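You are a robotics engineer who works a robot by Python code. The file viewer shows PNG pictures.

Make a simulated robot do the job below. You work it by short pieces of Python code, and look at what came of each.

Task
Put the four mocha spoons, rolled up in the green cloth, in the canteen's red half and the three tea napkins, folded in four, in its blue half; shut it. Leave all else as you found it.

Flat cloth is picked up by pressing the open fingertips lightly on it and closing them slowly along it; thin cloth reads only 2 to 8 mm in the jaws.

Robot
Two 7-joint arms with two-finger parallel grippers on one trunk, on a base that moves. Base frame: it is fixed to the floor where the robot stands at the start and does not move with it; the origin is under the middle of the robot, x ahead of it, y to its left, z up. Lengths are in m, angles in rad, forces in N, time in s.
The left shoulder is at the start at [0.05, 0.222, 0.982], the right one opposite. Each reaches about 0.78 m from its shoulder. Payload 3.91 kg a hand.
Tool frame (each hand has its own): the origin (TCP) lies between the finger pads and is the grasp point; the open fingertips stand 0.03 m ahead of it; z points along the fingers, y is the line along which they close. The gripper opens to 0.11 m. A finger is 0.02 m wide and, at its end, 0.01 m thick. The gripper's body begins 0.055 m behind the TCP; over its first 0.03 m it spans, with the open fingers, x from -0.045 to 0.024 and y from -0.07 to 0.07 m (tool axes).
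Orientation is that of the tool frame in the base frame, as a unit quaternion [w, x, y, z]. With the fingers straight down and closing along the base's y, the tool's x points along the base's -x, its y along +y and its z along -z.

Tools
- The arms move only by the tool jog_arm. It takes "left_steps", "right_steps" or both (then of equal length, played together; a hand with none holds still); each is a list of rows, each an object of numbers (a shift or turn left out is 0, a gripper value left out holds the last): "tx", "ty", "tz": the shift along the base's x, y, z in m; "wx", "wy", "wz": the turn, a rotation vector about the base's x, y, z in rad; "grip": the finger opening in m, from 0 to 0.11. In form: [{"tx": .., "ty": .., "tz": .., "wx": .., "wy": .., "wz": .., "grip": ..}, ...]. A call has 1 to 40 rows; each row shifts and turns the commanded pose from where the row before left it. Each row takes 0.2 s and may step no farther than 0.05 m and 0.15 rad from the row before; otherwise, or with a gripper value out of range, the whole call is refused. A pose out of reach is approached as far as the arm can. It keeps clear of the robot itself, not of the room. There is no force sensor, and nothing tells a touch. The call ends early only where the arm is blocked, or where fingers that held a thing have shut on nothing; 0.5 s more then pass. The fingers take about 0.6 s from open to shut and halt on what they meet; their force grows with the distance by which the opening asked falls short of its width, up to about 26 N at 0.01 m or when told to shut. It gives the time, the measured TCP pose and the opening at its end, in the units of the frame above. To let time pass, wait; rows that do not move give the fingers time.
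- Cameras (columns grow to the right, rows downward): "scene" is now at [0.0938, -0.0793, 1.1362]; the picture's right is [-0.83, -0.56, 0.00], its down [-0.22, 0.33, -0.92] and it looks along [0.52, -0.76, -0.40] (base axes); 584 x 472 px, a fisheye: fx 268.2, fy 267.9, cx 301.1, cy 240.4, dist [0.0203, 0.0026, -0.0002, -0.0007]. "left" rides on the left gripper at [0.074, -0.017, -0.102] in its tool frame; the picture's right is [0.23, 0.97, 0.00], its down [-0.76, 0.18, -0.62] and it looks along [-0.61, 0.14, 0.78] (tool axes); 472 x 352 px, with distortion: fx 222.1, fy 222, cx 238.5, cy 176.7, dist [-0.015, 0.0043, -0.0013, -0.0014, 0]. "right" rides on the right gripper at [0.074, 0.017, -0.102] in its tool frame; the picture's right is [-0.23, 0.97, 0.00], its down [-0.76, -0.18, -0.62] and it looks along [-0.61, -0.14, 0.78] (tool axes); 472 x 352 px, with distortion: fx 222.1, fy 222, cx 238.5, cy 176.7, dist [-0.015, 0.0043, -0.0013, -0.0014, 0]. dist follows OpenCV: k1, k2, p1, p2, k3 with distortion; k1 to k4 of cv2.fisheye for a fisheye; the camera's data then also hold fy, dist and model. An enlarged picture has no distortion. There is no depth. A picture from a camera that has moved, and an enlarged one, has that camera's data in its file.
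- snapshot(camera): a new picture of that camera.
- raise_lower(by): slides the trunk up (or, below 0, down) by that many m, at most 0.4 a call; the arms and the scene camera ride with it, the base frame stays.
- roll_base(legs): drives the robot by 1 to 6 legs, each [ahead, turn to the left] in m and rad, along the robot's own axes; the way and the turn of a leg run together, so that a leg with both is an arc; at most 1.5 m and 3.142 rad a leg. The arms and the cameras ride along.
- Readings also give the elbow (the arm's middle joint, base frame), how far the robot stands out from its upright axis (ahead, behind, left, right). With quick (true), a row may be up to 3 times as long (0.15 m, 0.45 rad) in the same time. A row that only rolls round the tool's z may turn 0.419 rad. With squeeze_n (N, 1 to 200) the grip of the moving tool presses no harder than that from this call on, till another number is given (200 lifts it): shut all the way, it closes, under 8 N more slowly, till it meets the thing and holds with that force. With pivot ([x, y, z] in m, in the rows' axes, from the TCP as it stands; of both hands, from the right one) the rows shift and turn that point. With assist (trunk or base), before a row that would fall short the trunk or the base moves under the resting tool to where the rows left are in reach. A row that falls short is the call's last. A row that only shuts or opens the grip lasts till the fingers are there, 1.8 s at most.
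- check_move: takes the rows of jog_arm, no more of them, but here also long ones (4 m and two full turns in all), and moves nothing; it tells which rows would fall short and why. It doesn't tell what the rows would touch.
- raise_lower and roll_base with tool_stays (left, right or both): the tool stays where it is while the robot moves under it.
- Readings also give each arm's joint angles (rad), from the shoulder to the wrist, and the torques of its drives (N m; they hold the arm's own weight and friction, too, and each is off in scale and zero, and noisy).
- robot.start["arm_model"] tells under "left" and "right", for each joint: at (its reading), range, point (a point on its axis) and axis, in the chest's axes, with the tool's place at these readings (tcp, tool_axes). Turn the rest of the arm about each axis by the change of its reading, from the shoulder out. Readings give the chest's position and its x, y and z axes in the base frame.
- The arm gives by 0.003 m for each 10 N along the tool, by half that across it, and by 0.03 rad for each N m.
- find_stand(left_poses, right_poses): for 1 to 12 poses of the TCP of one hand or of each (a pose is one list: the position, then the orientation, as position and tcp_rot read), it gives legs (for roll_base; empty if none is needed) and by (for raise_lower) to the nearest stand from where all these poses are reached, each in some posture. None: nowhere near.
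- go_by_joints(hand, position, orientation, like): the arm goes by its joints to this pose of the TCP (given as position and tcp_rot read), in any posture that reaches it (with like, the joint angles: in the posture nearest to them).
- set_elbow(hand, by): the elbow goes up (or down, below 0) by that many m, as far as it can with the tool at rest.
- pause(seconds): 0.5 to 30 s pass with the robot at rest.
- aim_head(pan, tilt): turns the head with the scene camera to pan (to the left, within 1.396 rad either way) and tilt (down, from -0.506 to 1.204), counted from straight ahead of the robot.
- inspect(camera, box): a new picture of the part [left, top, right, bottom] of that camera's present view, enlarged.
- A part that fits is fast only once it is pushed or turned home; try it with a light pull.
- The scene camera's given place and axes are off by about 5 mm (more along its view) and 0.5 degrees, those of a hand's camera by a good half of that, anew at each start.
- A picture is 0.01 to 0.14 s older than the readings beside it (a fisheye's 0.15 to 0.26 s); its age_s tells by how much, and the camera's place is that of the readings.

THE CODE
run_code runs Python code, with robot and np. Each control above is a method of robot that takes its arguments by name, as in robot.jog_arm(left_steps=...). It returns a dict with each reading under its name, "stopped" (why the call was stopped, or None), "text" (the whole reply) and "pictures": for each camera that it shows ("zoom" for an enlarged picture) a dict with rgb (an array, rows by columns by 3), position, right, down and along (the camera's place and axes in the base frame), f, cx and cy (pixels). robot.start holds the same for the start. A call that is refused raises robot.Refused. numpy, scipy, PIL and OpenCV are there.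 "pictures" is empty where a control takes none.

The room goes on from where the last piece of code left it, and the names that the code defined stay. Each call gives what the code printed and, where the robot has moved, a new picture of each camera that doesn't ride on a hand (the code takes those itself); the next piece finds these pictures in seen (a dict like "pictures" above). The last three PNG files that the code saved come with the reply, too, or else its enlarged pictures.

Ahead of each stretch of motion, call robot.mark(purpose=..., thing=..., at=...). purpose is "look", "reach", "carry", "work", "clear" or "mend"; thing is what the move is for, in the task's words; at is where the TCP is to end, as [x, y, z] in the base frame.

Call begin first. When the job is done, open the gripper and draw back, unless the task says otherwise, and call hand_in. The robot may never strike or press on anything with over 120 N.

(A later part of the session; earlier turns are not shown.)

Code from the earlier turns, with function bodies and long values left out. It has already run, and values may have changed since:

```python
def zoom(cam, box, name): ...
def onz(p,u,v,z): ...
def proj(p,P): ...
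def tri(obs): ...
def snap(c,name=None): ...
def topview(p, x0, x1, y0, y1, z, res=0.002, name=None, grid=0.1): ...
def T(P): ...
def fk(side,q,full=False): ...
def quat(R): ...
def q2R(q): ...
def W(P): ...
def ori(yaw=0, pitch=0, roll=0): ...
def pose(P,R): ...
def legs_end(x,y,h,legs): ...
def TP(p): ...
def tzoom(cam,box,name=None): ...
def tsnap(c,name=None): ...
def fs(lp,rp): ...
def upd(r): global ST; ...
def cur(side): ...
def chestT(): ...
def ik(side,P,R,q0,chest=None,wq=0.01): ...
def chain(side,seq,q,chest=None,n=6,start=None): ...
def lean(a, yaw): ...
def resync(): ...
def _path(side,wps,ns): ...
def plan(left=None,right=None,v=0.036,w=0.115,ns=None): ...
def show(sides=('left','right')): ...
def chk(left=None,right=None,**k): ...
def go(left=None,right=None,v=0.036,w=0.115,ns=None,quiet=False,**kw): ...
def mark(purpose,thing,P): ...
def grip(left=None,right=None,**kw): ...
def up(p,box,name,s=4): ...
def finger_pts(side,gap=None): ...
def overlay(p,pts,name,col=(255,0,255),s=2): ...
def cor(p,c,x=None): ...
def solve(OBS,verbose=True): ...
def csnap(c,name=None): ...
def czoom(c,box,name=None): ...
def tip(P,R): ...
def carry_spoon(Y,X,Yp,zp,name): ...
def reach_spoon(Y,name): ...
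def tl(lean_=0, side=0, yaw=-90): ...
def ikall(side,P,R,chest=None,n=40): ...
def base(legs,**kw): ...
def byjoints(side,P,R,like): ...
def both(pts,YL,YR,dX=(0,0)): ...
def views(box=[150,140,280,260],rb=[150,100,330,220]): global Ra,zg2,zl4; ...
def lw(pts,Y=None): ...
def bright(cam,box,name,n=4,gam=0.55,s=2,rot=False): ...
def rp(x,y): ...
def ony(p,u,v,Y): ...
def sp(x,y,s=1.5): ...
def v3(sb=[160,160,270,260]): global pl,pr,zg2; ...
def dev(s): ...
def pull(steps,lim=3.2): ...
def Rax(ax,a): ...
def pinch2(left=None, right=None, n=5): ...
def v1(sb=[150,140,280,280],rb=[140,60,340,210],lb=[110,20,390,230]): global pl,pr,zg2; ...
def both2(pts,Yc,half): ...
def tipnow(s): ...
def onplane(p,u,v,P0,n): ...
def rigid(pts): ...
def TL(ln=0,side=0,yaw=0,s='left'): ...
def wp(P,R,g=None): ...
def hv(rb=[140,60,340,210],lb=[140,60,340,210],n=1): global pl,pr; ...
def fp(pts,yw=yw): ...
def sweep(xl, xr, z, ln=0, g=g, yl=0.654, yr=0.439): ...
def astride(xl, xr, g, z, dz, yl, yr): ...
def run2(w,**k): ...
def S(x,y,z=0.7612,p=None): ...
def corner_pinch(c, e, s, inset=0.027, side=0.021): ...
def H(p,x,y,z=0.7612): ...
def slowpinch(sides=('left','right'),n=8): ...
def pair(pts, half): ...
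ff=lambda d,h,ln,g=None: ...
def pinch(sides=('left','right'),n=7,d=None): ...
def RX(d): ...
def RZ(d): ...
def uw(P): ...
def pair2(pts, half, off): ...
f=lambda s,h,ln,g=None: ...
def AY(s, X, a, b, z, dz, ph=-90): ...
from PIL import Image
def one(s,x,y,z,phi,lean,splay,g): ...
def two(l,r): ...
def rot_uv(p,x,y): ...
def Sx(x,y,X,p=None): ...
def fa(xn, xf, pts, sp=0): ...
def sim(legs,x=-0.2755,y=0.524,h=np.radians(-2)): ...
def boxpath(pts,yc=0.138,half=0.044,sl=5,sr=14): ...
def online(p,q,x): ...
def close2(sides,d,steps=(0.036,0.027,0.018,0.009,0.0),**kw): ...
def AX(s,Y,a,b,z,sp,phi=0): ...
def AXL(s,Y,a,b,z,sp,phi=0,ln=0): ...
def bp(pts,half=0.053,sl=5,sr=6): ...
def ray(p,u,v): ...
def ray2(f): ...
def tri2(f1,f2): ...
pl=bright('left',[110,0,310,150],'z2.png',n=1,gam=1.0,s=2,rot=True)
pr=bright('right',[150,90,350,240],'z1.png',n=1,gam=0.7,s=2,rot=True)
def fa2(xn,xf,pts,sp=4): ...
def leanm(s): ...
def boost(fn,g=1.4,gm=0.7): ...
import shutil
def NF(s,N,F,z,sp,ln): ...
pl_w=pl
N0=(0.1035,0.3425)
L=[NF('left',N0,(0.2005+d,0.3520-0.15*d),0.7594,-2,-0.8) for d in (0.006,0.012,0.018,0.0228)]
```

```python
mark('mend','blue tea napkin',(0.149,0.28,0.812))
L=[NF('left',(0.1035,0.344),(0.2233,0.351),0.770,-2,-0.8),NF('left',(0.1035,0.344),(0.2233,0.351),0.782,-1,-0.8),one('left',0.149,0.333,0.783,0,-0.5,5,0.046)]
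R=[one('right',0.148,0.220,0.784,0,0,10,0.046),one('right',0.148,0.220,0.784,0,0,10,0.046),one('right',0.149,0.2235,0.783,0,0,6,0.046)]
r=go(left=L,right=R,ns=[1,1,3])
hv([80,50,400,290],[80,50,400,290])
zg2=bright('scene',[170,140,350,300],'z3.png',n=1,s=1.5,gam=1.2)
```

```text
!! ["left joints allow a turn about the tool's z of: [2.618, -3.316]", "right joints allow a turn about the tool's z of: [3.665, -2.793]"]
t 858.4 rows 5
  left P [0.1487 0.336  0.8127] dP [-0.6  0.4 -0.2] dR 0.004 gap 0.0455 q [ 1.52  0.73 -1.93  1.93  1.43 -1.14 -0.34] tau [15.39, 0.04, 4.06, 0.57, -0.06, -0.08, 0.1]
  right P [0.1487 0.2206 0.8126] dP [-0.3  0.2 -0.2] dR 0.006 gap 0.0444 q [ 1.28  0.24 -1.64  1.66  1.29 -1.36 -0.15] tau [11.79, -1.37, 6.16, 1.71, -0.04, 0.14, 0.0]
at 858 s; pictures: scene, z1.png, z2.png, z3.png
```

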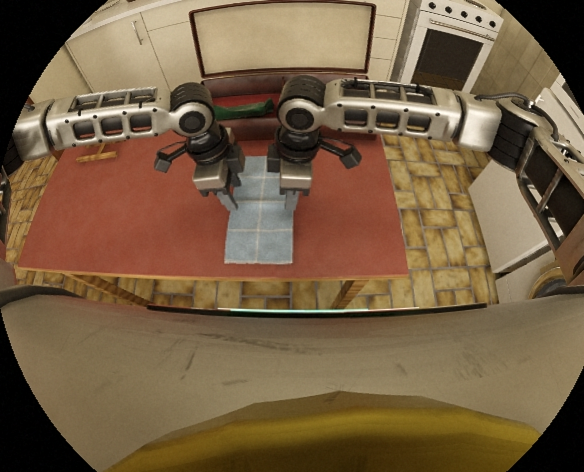

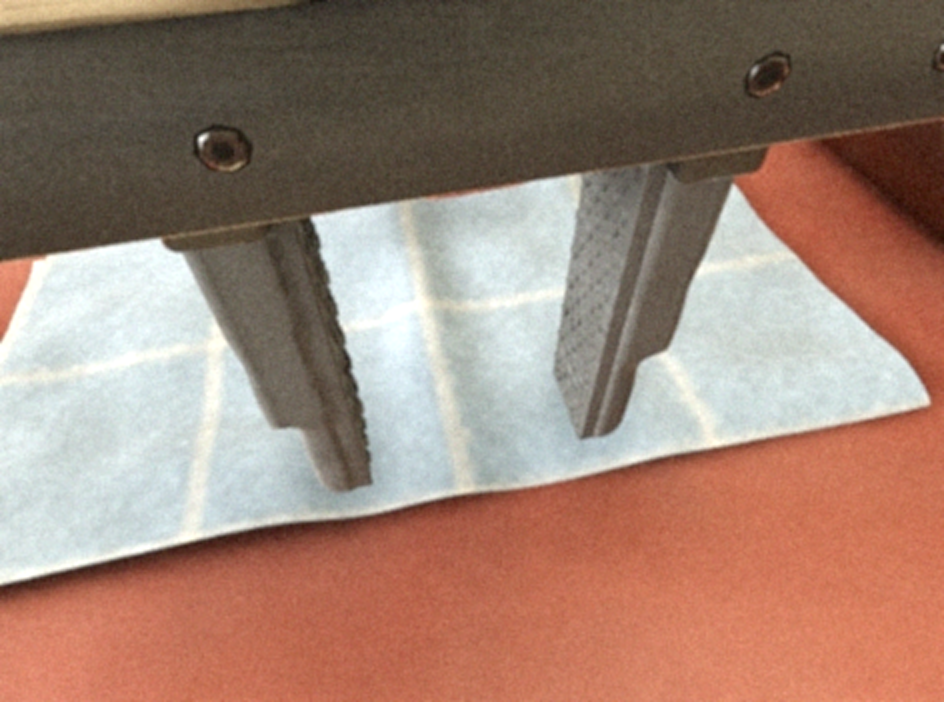

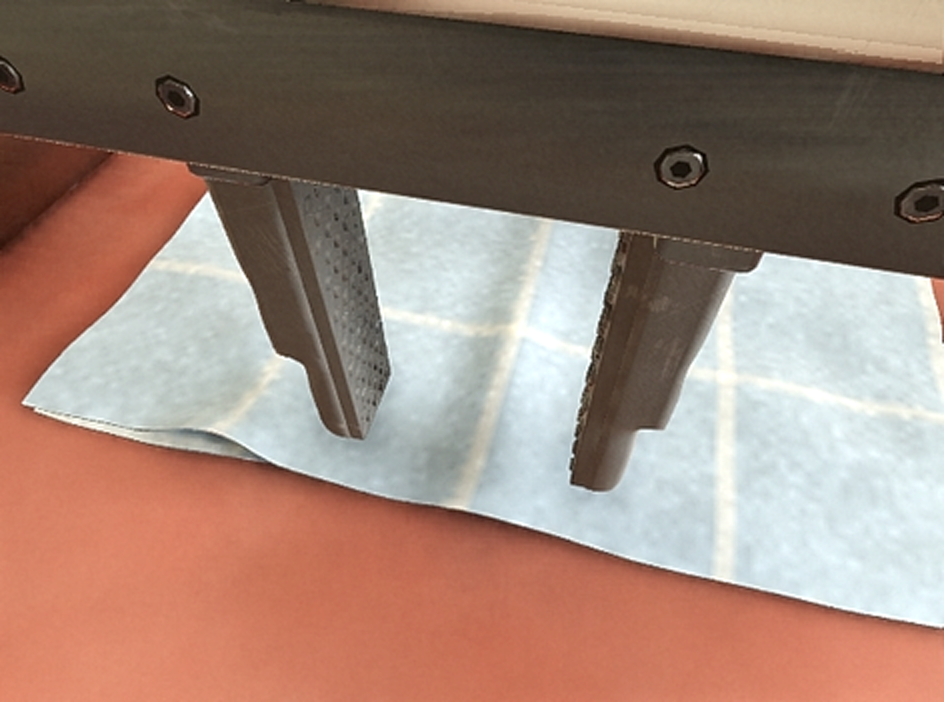

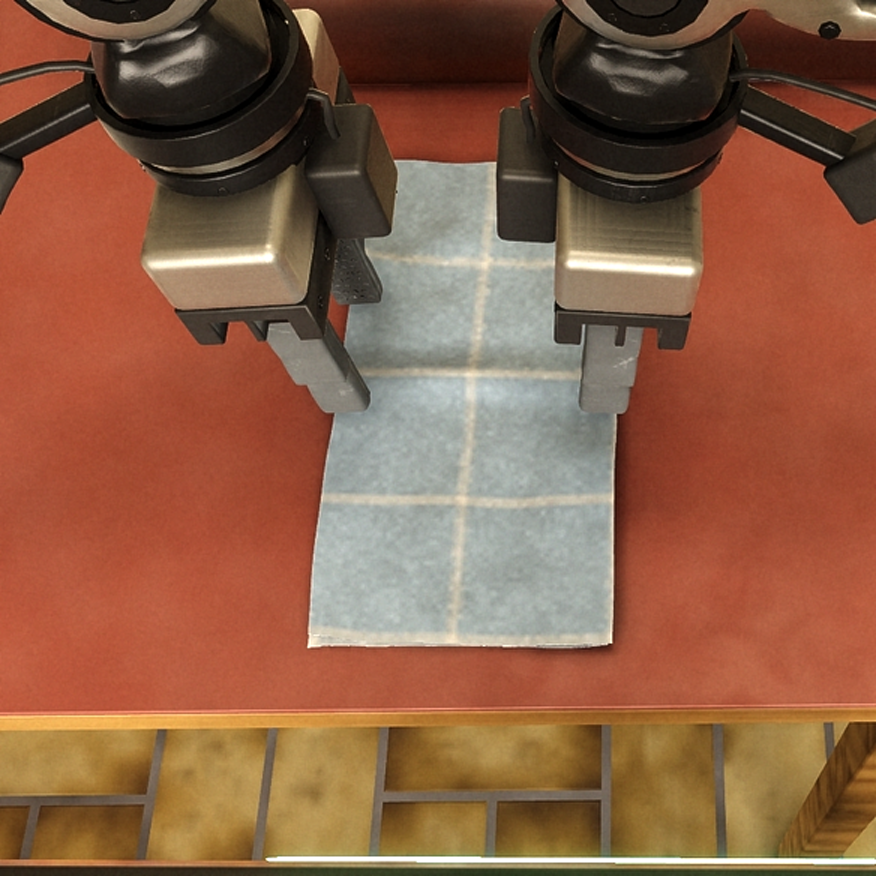

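```python
print('hem line',H(pl,461,510,0.765),tri2(lambda z:H(pl,461,510,z),lambda z:H(pr,406,201,z)))
print('mid',tri2(lambda z:H(pl,513,332,z),lambda z:H(pr,425,305,z)))
print('spine',tri2(lambda z:H(pr,465,490,z),lambda z:S(612,378,z)),H(pr,465,492,0.769),H(pr,465,492,0.765),H(pr,300,522,0.766),H(pr,600,472,0.766))
print('hem',H(pl,350,487,0.7625),H(pl,620,555,0.7625),'near line',H(pl,724,580,0.7625),'far',H(pl,215,430,0.768),'corner',H(pl,22,404,0.7625),H(pl,35,411,0.7615))
hv([180,110,300,200],[180,90,300,180]); boost('z2.png',1.1,0.7); boost('z1.png',1.1,0.8)
```

```text
hem line [0.1491 0.3449 0.765 ] (array([0.1495, 0.3449, 0.765 ]), 0.0008)
mid (array([0.1475, 0.2853, 0.7659]), 0.0008)
spine (array([0.1457, 0.221 , 0.7609]), 0.0006) [0.145  0.2159 0.769 ] [0.1454 0.2183 0.765 ] [0.1061 0.2191 0.766 ] [0.1788 0.2153 0.766 ]
hem [0.1777 0.3441 0.7625] [0.1107 0.3458 0.7625] near line [0.0871 0.3461 0.7625] far [0.215  0.3398 0.768 ] corner [0.2724 0.3417 0.7625] [0.2685 0.3423 0.7615]
at 858 s; pictures: z2.png, z1.png
```

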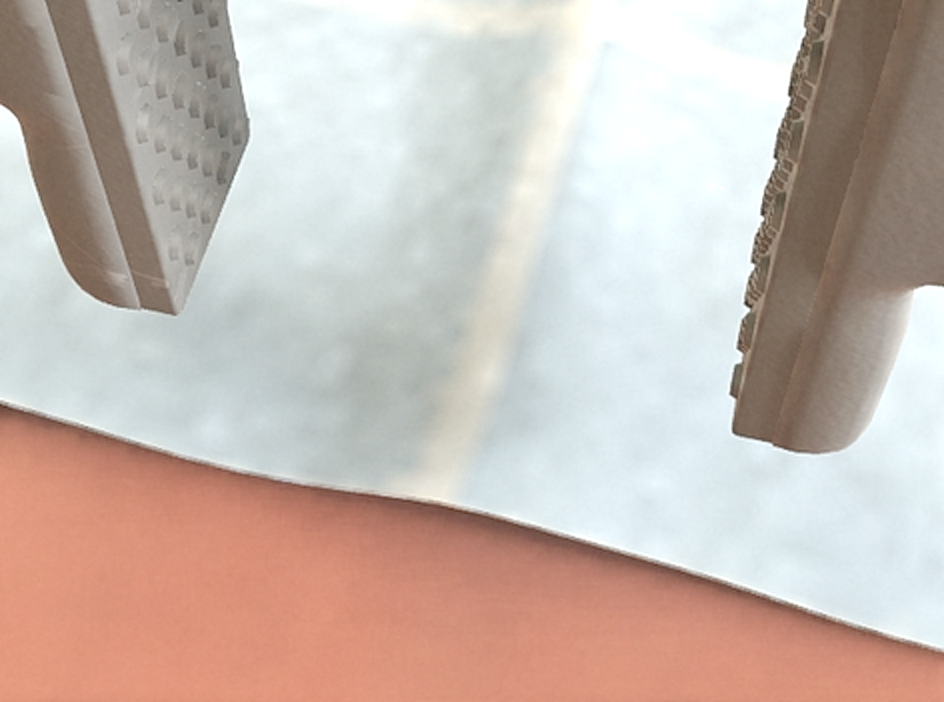

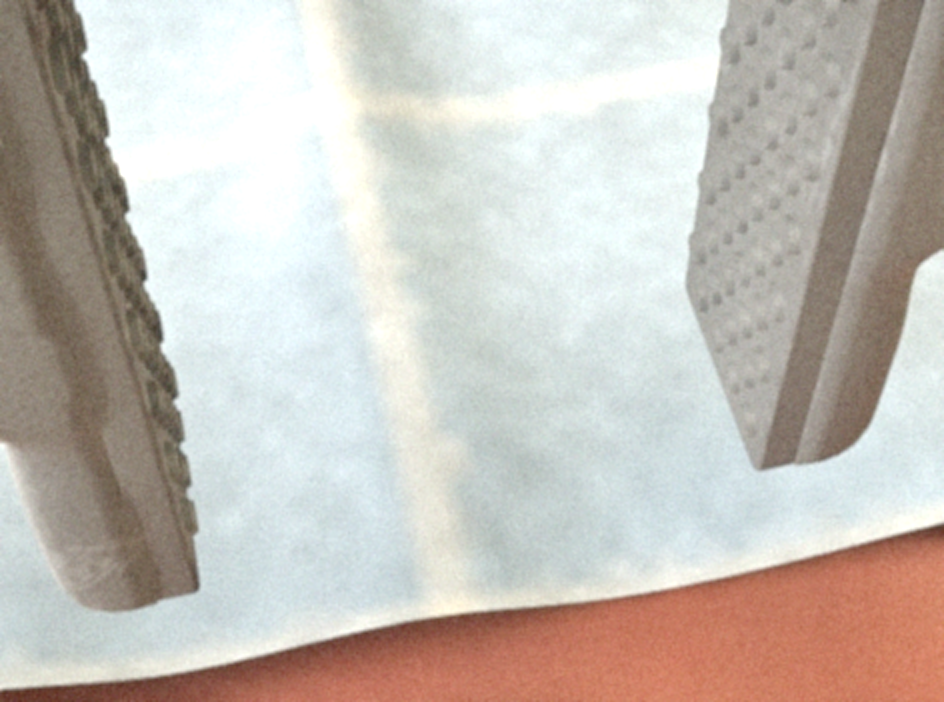

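```python
aL,bL,aR,bR=0.1255,0.1715,0.1230,0.1690
YL,YR=0.3322,0.2268
lnL=-0.5
L=[AXL('left',YL,aL,bL,z,5,0,lnL) for z in (0.766,0.7600,0.7600)]+[AXL('left',YL,aL,bL-d,0.7600,5,0,lnL) for d in (0.004,0.008,0.012,0.016,0.020)]
R=[AXL('right',YR,aR,bR,z,6,0,0) for z in (0.766,0.7603,0.7603)]+[AXL('right',YR,aR,bR-d,0.7603,6,0,0) for d in (0.004,0.008,0.012,0.016,0.020)]
mark('work','blue tea napkin',(0.138,0.28,0.79))
r=go(left=L,right=R,ns=[2,2,1,1,1,1,1,1])
print(leanm('left'),leanm('right'))
hv([170,100,310,205],[170,100,310,205]); boost('z2.png',1.1,0.75)
zg2=bright('scene',[170,140,350,300],'z3.png',n=1,s=1.5,gam=1.2)
```

```text
!! ["left joints allow a turn about the tool's z of: [2.618, -3.316]", "right joints allow a turn about the tool's z of: [3.665, -2.967]"]
t 860.6 rows 10
  left P [0.1396 0.3353 0.7922] dP [0.9 0.5 2.3] dR 0.008 gap 0.0262 q [ 1.47  0.73 -1.94  1.94  1.36 -1.11 -0.31] tau [11.05, 0.58, 1.79, 0.7, 0.34, -0.26, 0.15]
  right P [0.1369 0.2249 0.7921] dP [0.9 1.2 2. ] dR 0.008 gap 0.0262 q [ 1.24  0.23 -1.66  1.66  1.24 -1.33 -0.12] tau [8.46, -0.73, 4.07, 2.0, 0.18, 0.02, 0.02]
-0.20417053557653553 -0.383586376091512
at 861 s; pictures: scene, z1.png, z2.png, z3.png
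```

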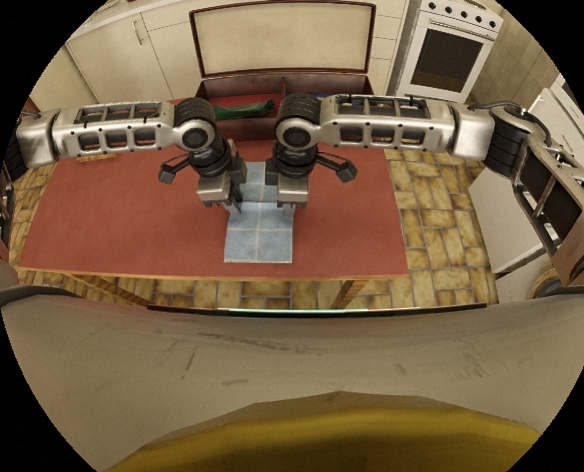

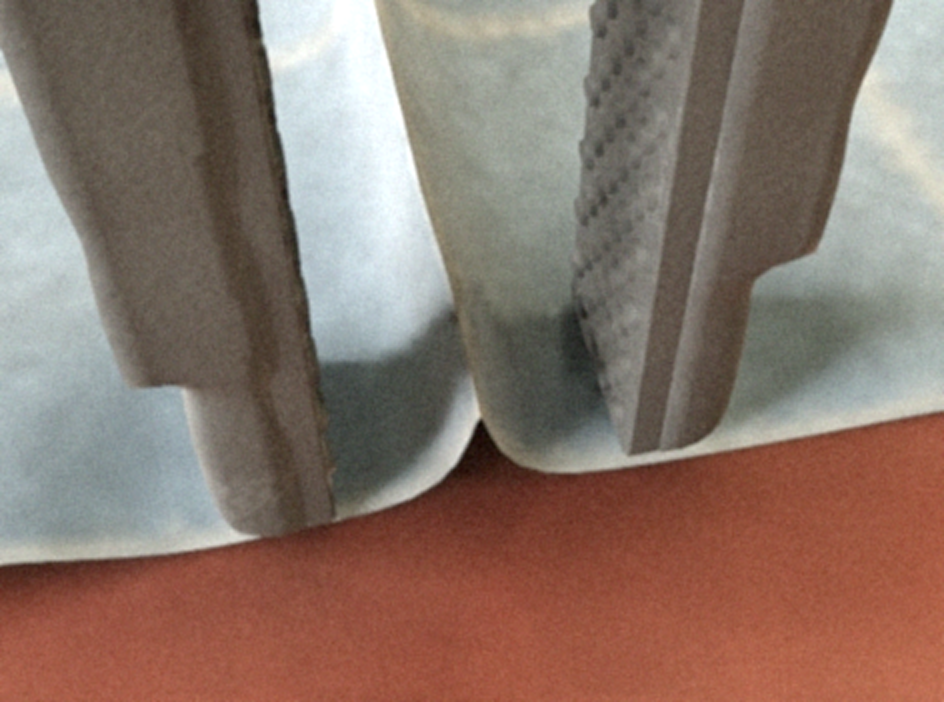

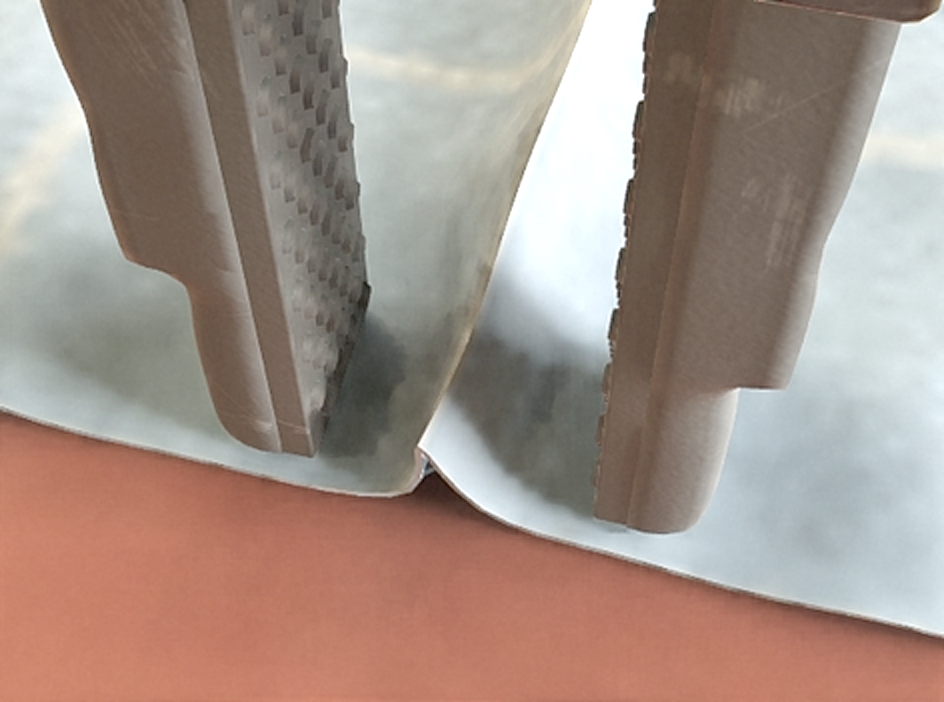

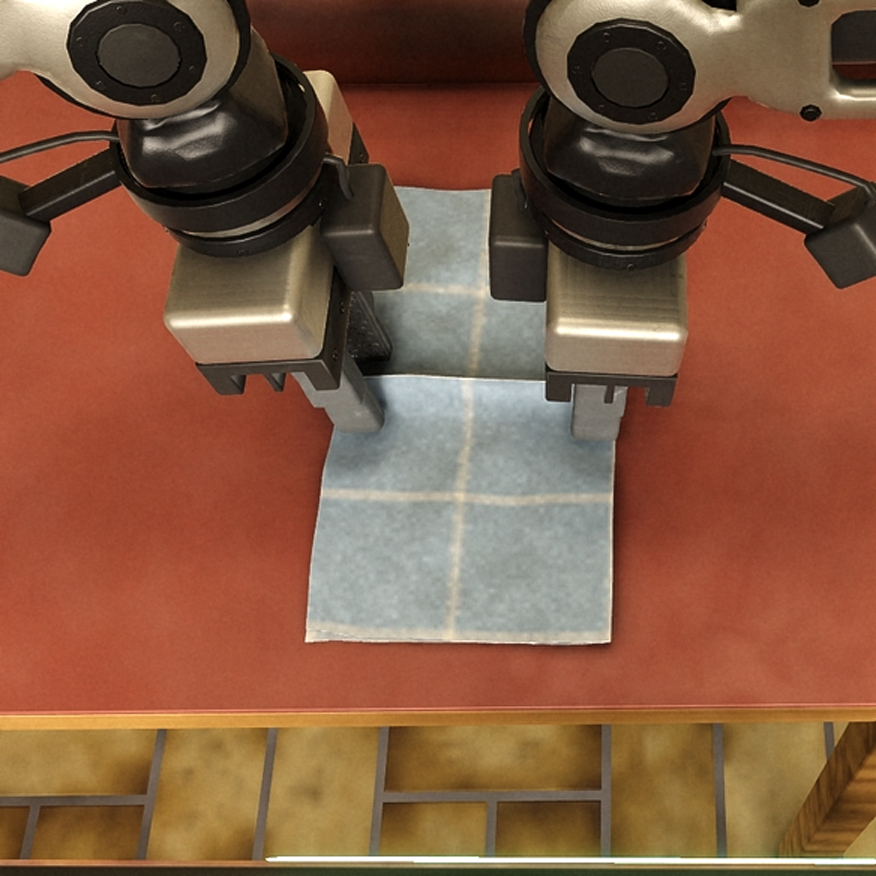

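```python
hv([170,100,310,205],[280,80,420,185]); shutil.copy('z2.png','z3.png')
hv([170,100,310,205],[222,118,272,155.5]); boost('z2.png',1.2,0.6)
Image.open('z3.png').save('z3.png')
```

```text
at 861 s; pictures: z1.png, z2.png, z3.png
```

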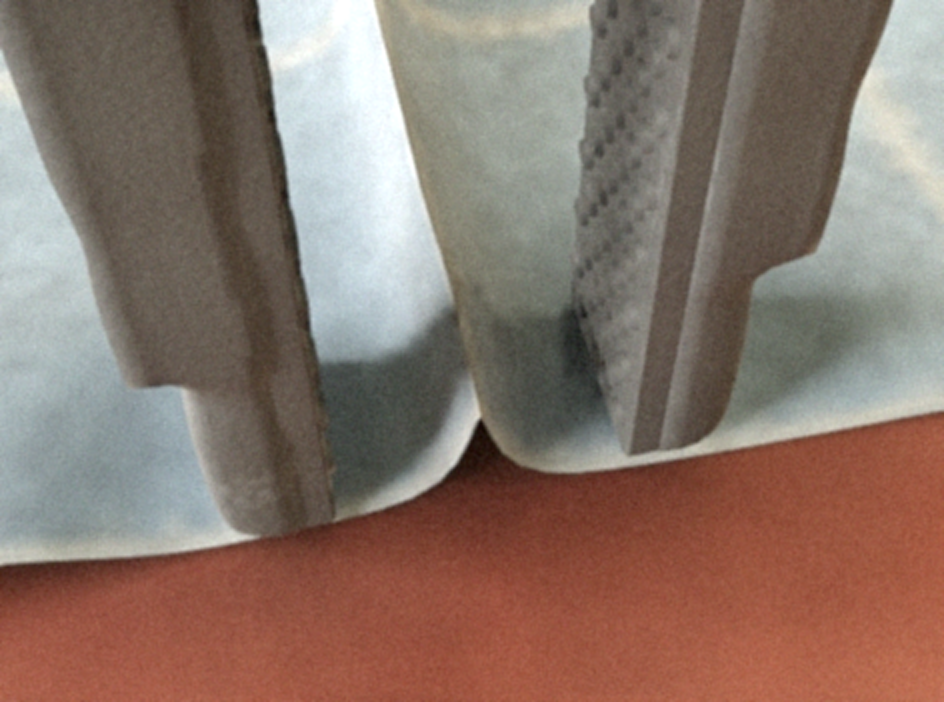

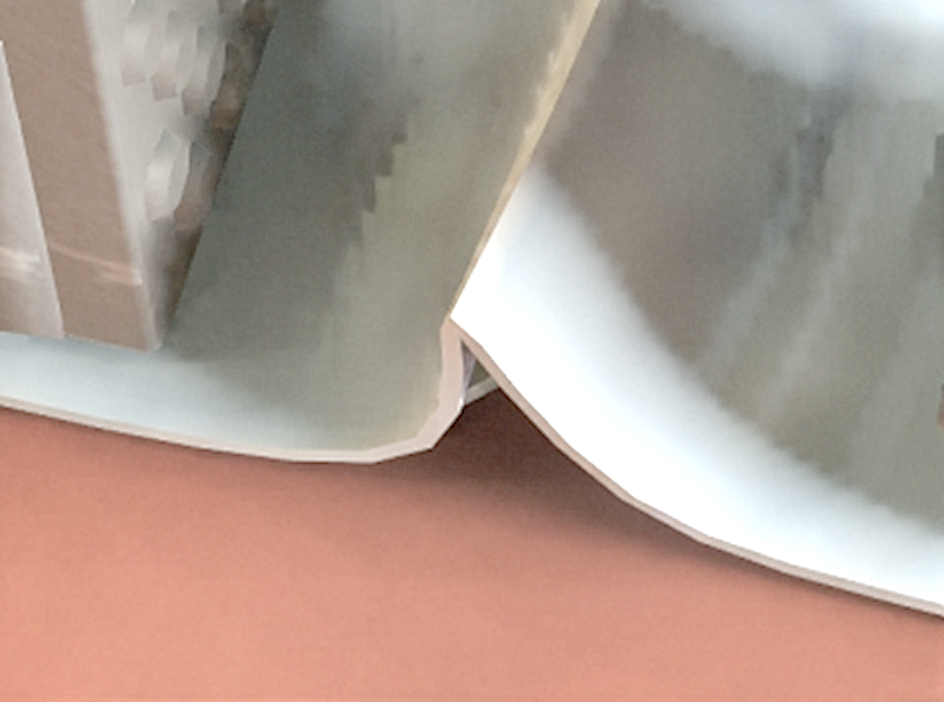

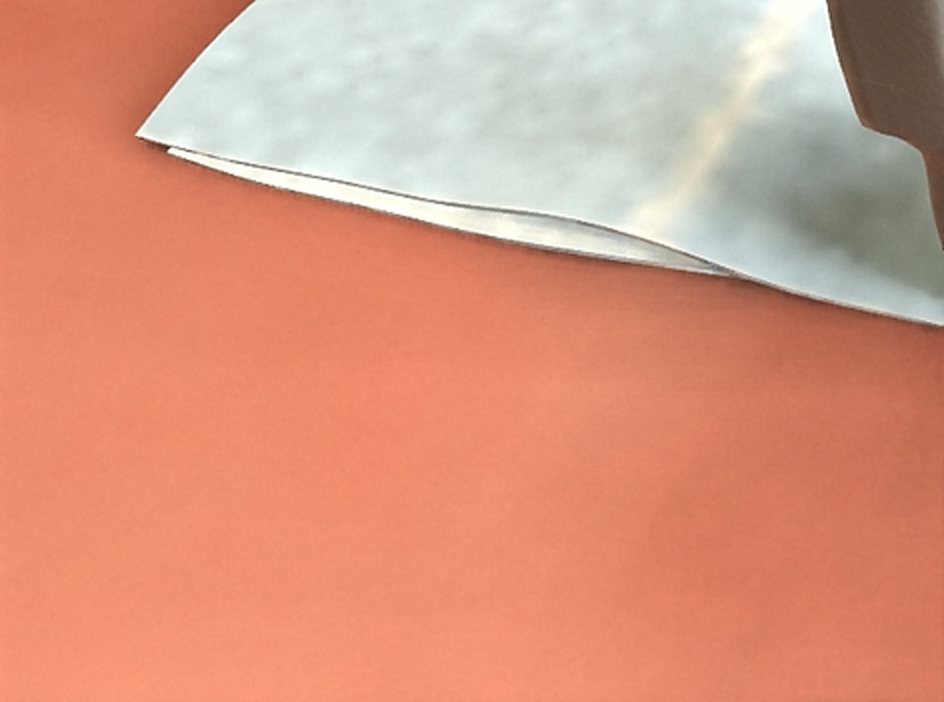

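```python
L=[AXL('left',YL,aL+0.001*k,bL-0.020-0.003*k,0.7600,5,0,lnL) for k in (1,2,3)]
R=[AXL('right',YR,aR+0.001*k,bR-0.020-0.003*k,0.7603,6,0,0) for k in (1,2,3)]
r=go(left=L,right=R,ns=[1,1,1])
hv([170,100,310,205],[210,112,280,164.5]); boost('z2.png',1.2,0.6)
zg2=bright('scene',[170,140,350,300],'z3.png',n=1,s=1.5,gam=1.2)
```

```text
!! ["left joints allow a turn about the tool's z of: [2.618, -3.316]", "right joints allow a turn about the tool's z of: [3.665, -2.967]"]
t 871.3 rows 3
  left P [0.1367 0.3355 0.7922] dP [1.  0.7 2.3] dR 0.008 gap 0.0136 q [ 1.47  0.74 -1.94  1.95  1.36 -1.11 -0.3 ] tau [11.97, 0.37, 2.02, 0.22, 0.39, -0.42, 0.11]
  right P [0.134  0.225  0.7921] dP [1.  1.4 2. ] dR 0.007 gap 0.0143 q [ 1.24  0.23 -1.66  1.67  1.24 -1.33 -0.11] tau [8.91, -0.75, 4.02, 1.83, 0.21, -0.13, 0.0]
at 871 s; pictures: scene, z1.png, z2.png, z3.png
```

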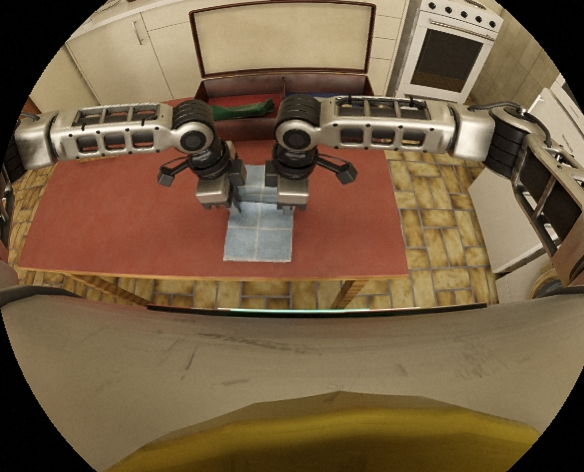

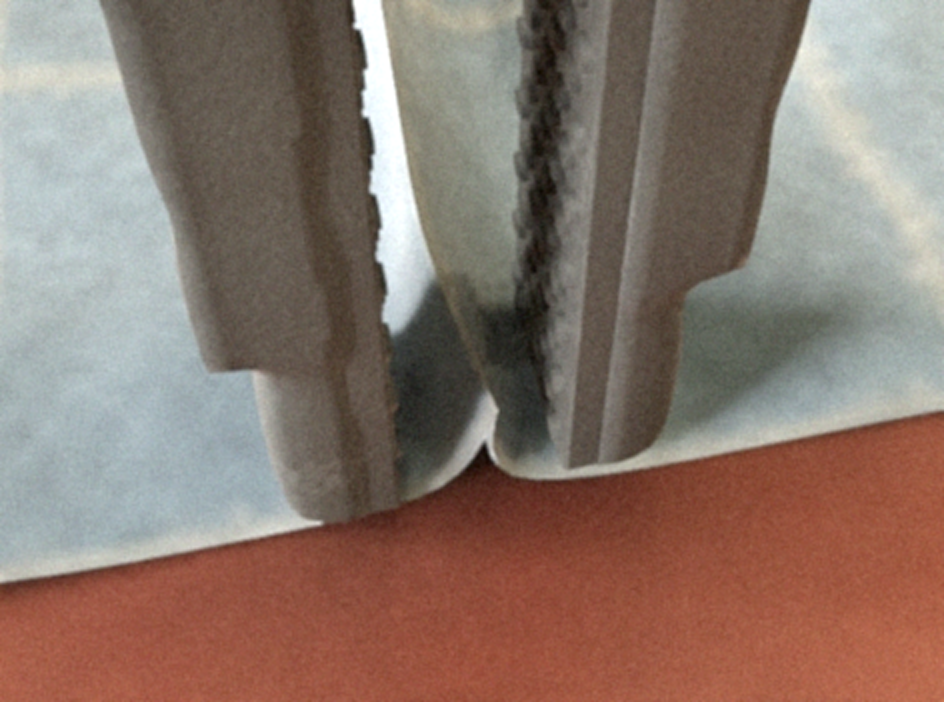

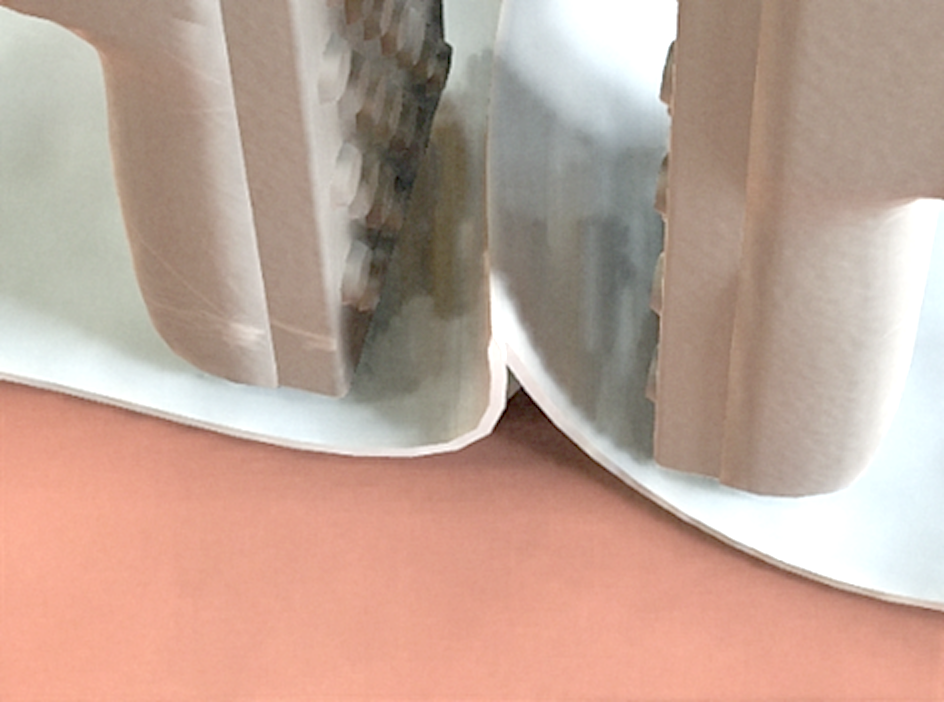

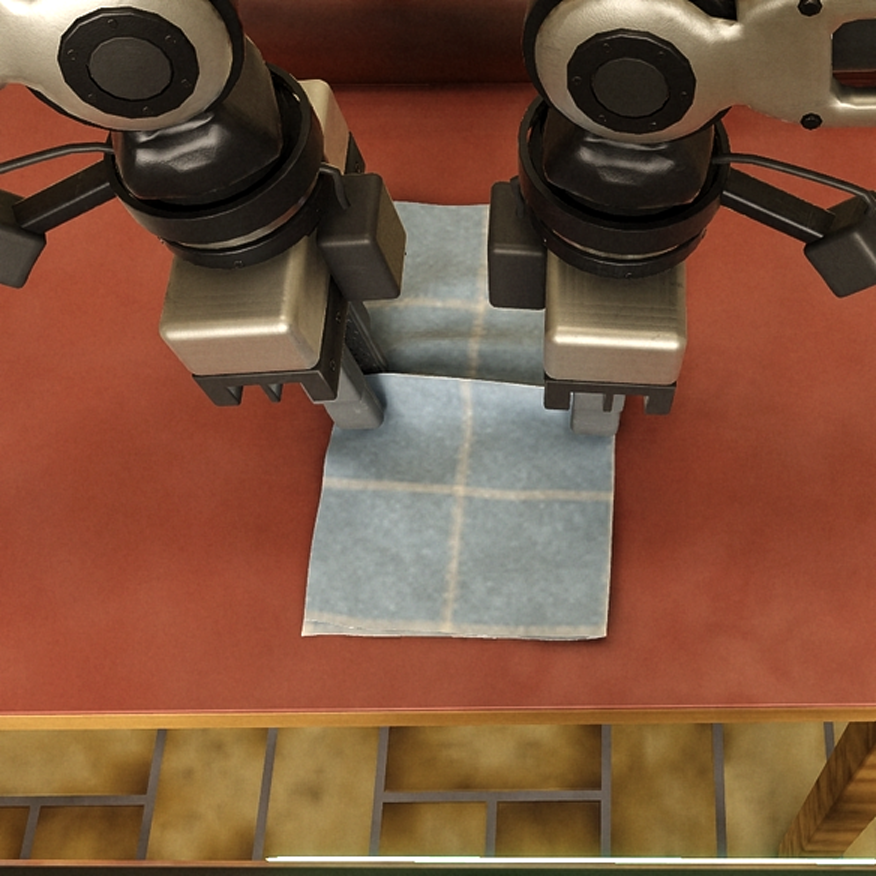

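```python
r=close2(['left','right'],{'left':np.zeros(3),'right':np.zeros(3)},steps=(0.010,0.005,0.0))
hv([170,100,310,205],[190,105,300,187.5]); boost('z2.png',1.2,0.6)
zg2=bright('scene',[170,140,350,300],'z3.png',n=1,s=1.5,gam=1.2)
```

```text
!! ["left joints allow a turn about the tool's z of: [2.618, -3.316]", "right joints allow a turn about the tool's z of: [3.665, -2.967]"]
t 877.7 rows 3
  left P [0.1354 0.3351 0.7922] dP [-0.4  0.3  2.3] dR 0.006 gap 0.0018 q [ 1.47  0.73 -1.94  1.96  1.35 -1.11 -0.29] tau [13.37, 0.49, 2.39, 0.36, 0.16, -0.36, 0.01]
  right P [0.1331 0.2254 0.7921] dP [0.1 1.7 2. ] dR 0.007 gap 0.0053 q [ 1.24  0.23 -1.66  1.67  1.24 -1.33 -0.11] tau [9.3, -0.48, 4.24, 1.38, -0.08, -0.04, 0.0]
at 878 s; pictures: scene, z1.png, z2.png, z3.png
```

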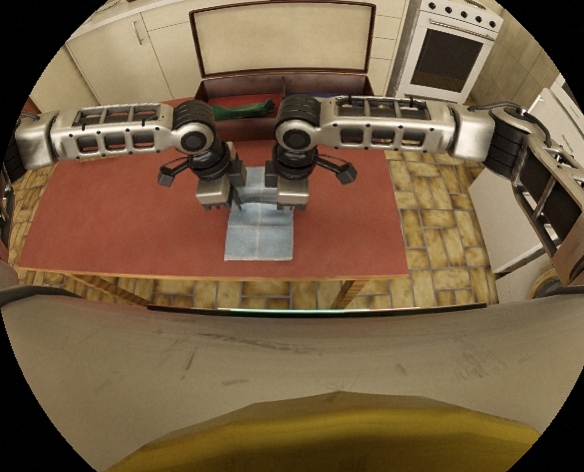

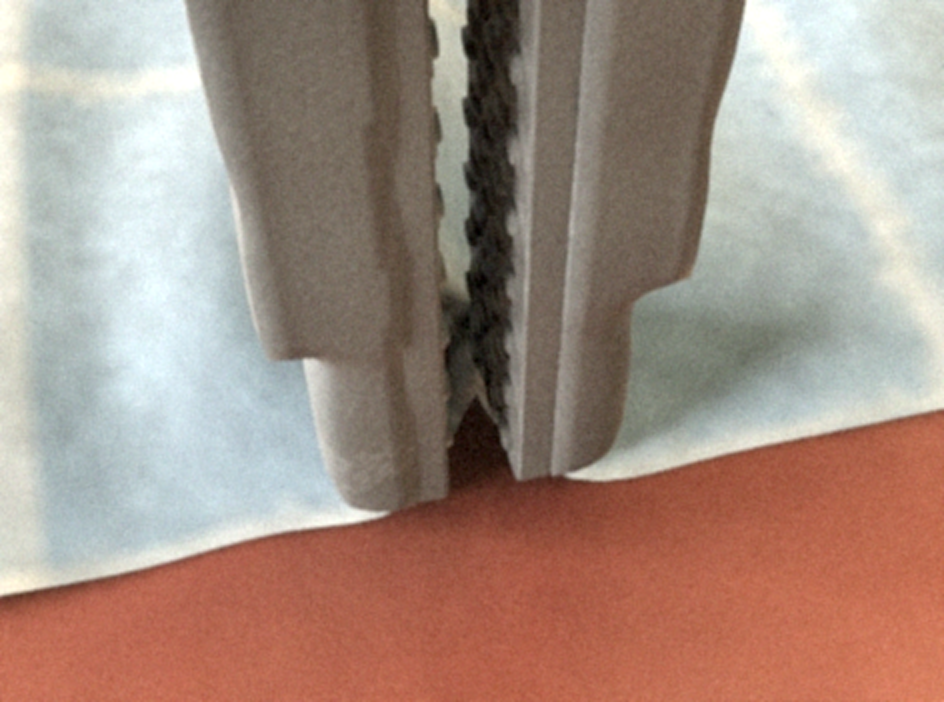

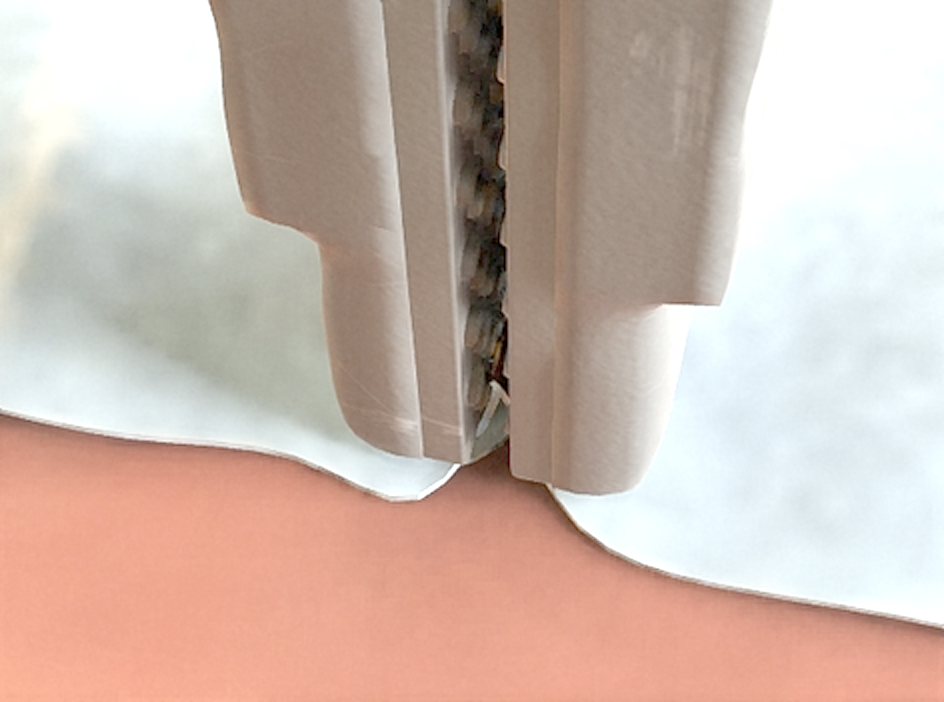

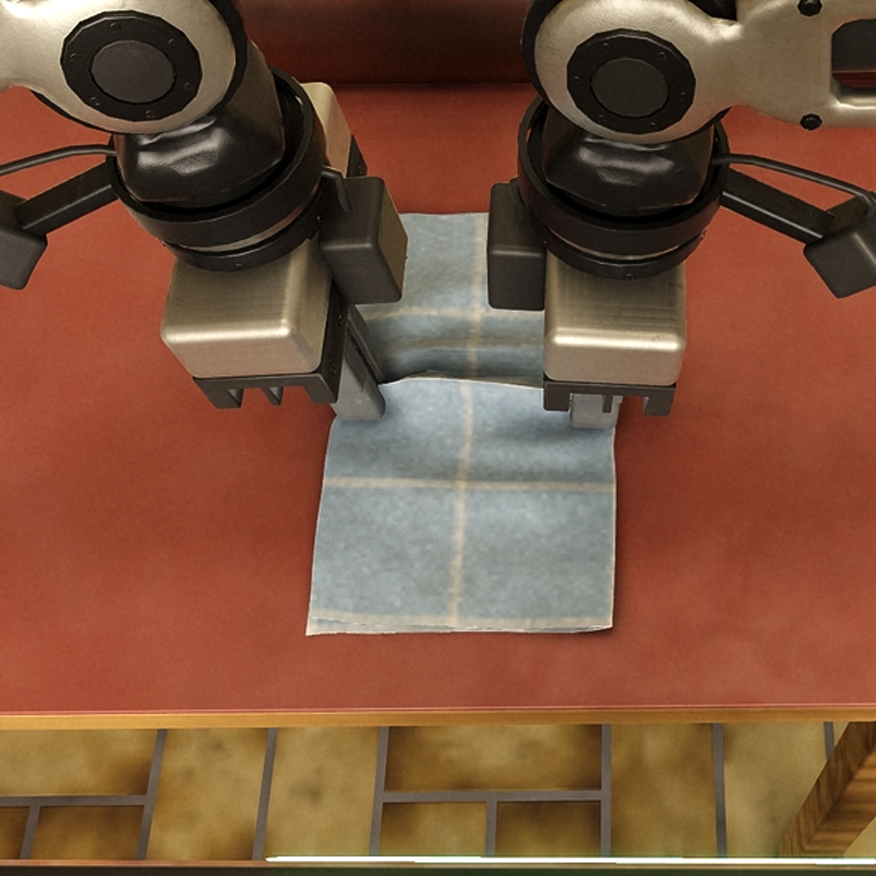

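```python
mark('carry','blue tea napkin',(0.134,0.28,0.822))
L=[one('left',0.135,0.3322,0.771,0,0,5,0.0),one('left',0.134,0.3322,0.790,0,0,5,0.0)]
R=[one('right',0.1335,0.2268,0.771,0,0,6,0.0),one('right',0.134,0.2268,0.790,0,0,6,0.0)]
r=go(left=L,right=R,ns=[1,2])
hv([120,80,360,260],[160,90,320,210]); boost('z2.png',1.1,0.8)
zg2=bright('scene',[170,140,350,300],'z3.png',n=1,s=1.5,gam=1.2)
```

```text
!! ["left joints allow a turn about the tool's z of: [2.618, -3.316]", "right joints allow a turn about the tool's z of: [3.491, -2.967]"]
t 878.8 rows 3
  left P [0.1337 0.3361 0.8198] dP [-0.3  1.3 -0.1] dR 0.004 gap 0.0018 q [ 1.52  0.76 -1.92  2.01  1.39 -1.16 -0.28] tau [15.93, 0.19, 3.89, 0.42, 0.13, -0.02, 0.03]
  right P [0.1339 0.2245 0.8199] dP [-0.1  0.9  0.1] dR 0.005 gap 0.0049 q [ 1.3   0.24 -1.64  1.71  1.29 -1.37 -0.09] tau [11.21, -0.89, 6.37, 1.62, 0.01, 0.12, -0.04]
at 879 s; pictures: scene, z1.png, z2.png, z3.png
```

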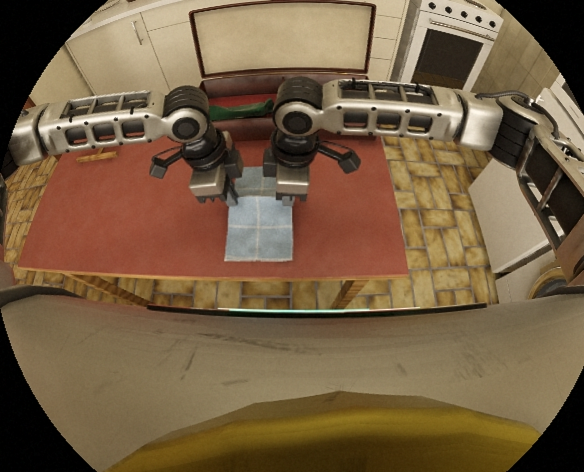

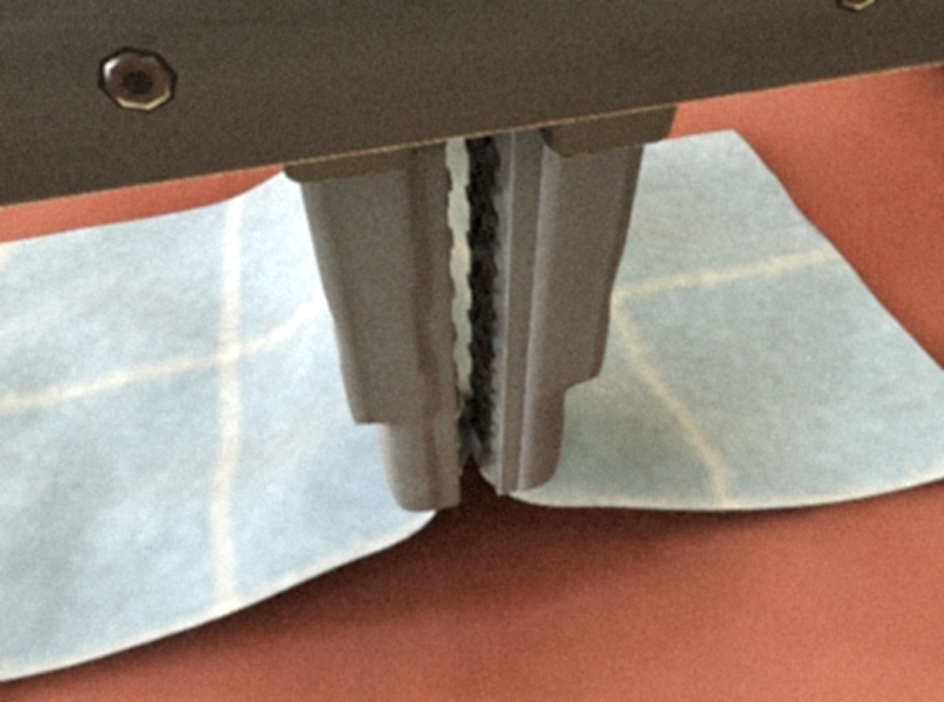

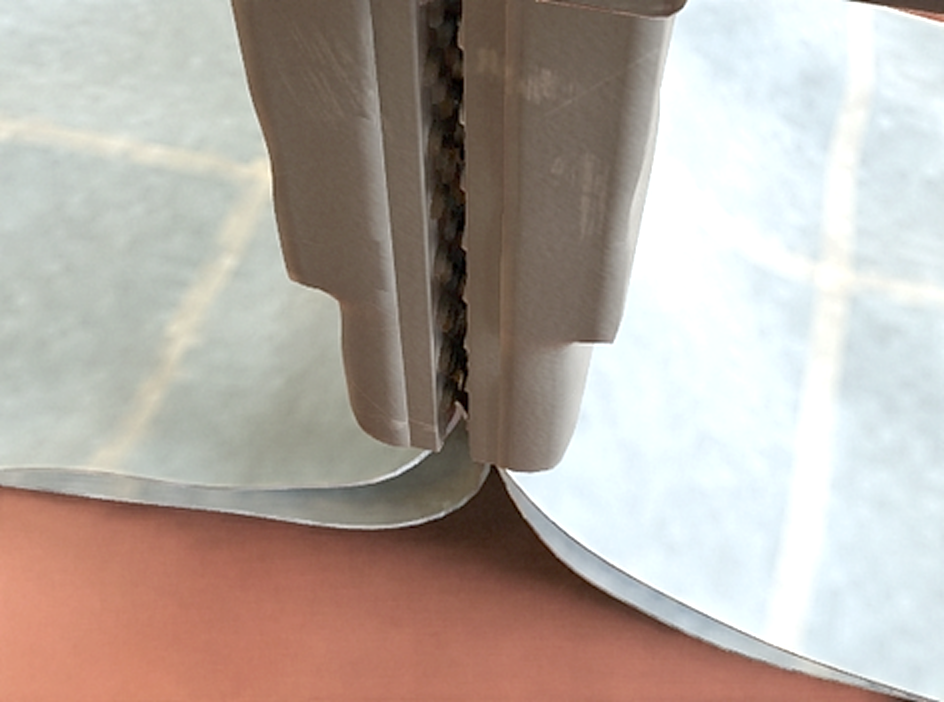

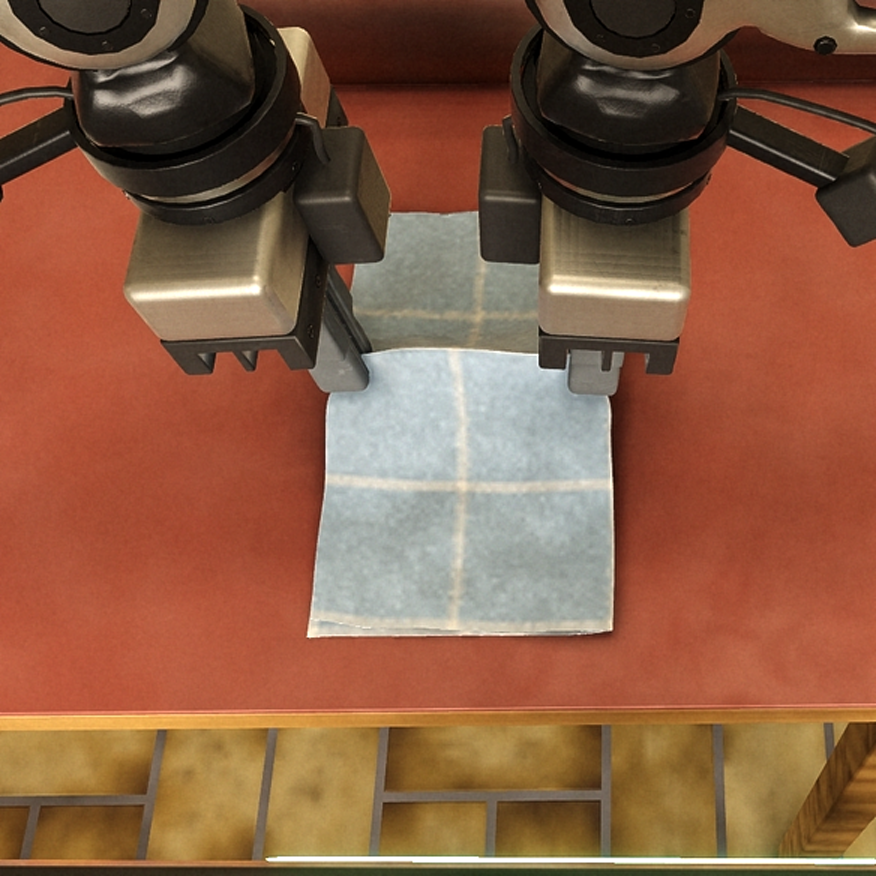

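```python
L=[one('left',0.134,0.3322,0.812,0,0,5,0.0)]
R=[one('right',0.134,0.2268,0.812,0,0,6,0.0)]
r=go(left=L,right=R,ns=[2])
hv([120,80,360,260],[160,90,320,210]); boost('z2.png',1.1,0.8)
zg2=bright('scene',[170,140,350,300],'z3.png',n=1,s=1.5,gam=1.2)
```

```text
!! ["left joints allow a turn about the tool's z of: [2.618, -3.316]", "right joints allow a turn about the tool's z of: [3.316, -2.967]"]
t 879.6 rows 2
  left P [0.1333 0.3353 0.8421] dP [-0.7  0.5  0.2] dR 0.004 gap 0.0018 q [ 1.58  0.77 -1.91  2.04  1.45 -1.19 -0.28] tau [15.43, 0.23, 3.48, -0.08, 0.15, -0.09, -0.02]
  right P [0.1338 0.2242 0.8419] dP [-0.2  0.5  0.1] dR 0.005 gap 0.0049 q [ 1.33  0.25 -1.61  1.74  1.33 -1.41 -0.08] tau [11.48, -1.47, 6.4, 1.31, 0.01, 0.11, -0.05]
at 880 s; pictures: scene, z1.png, z2.png, z3.png
```

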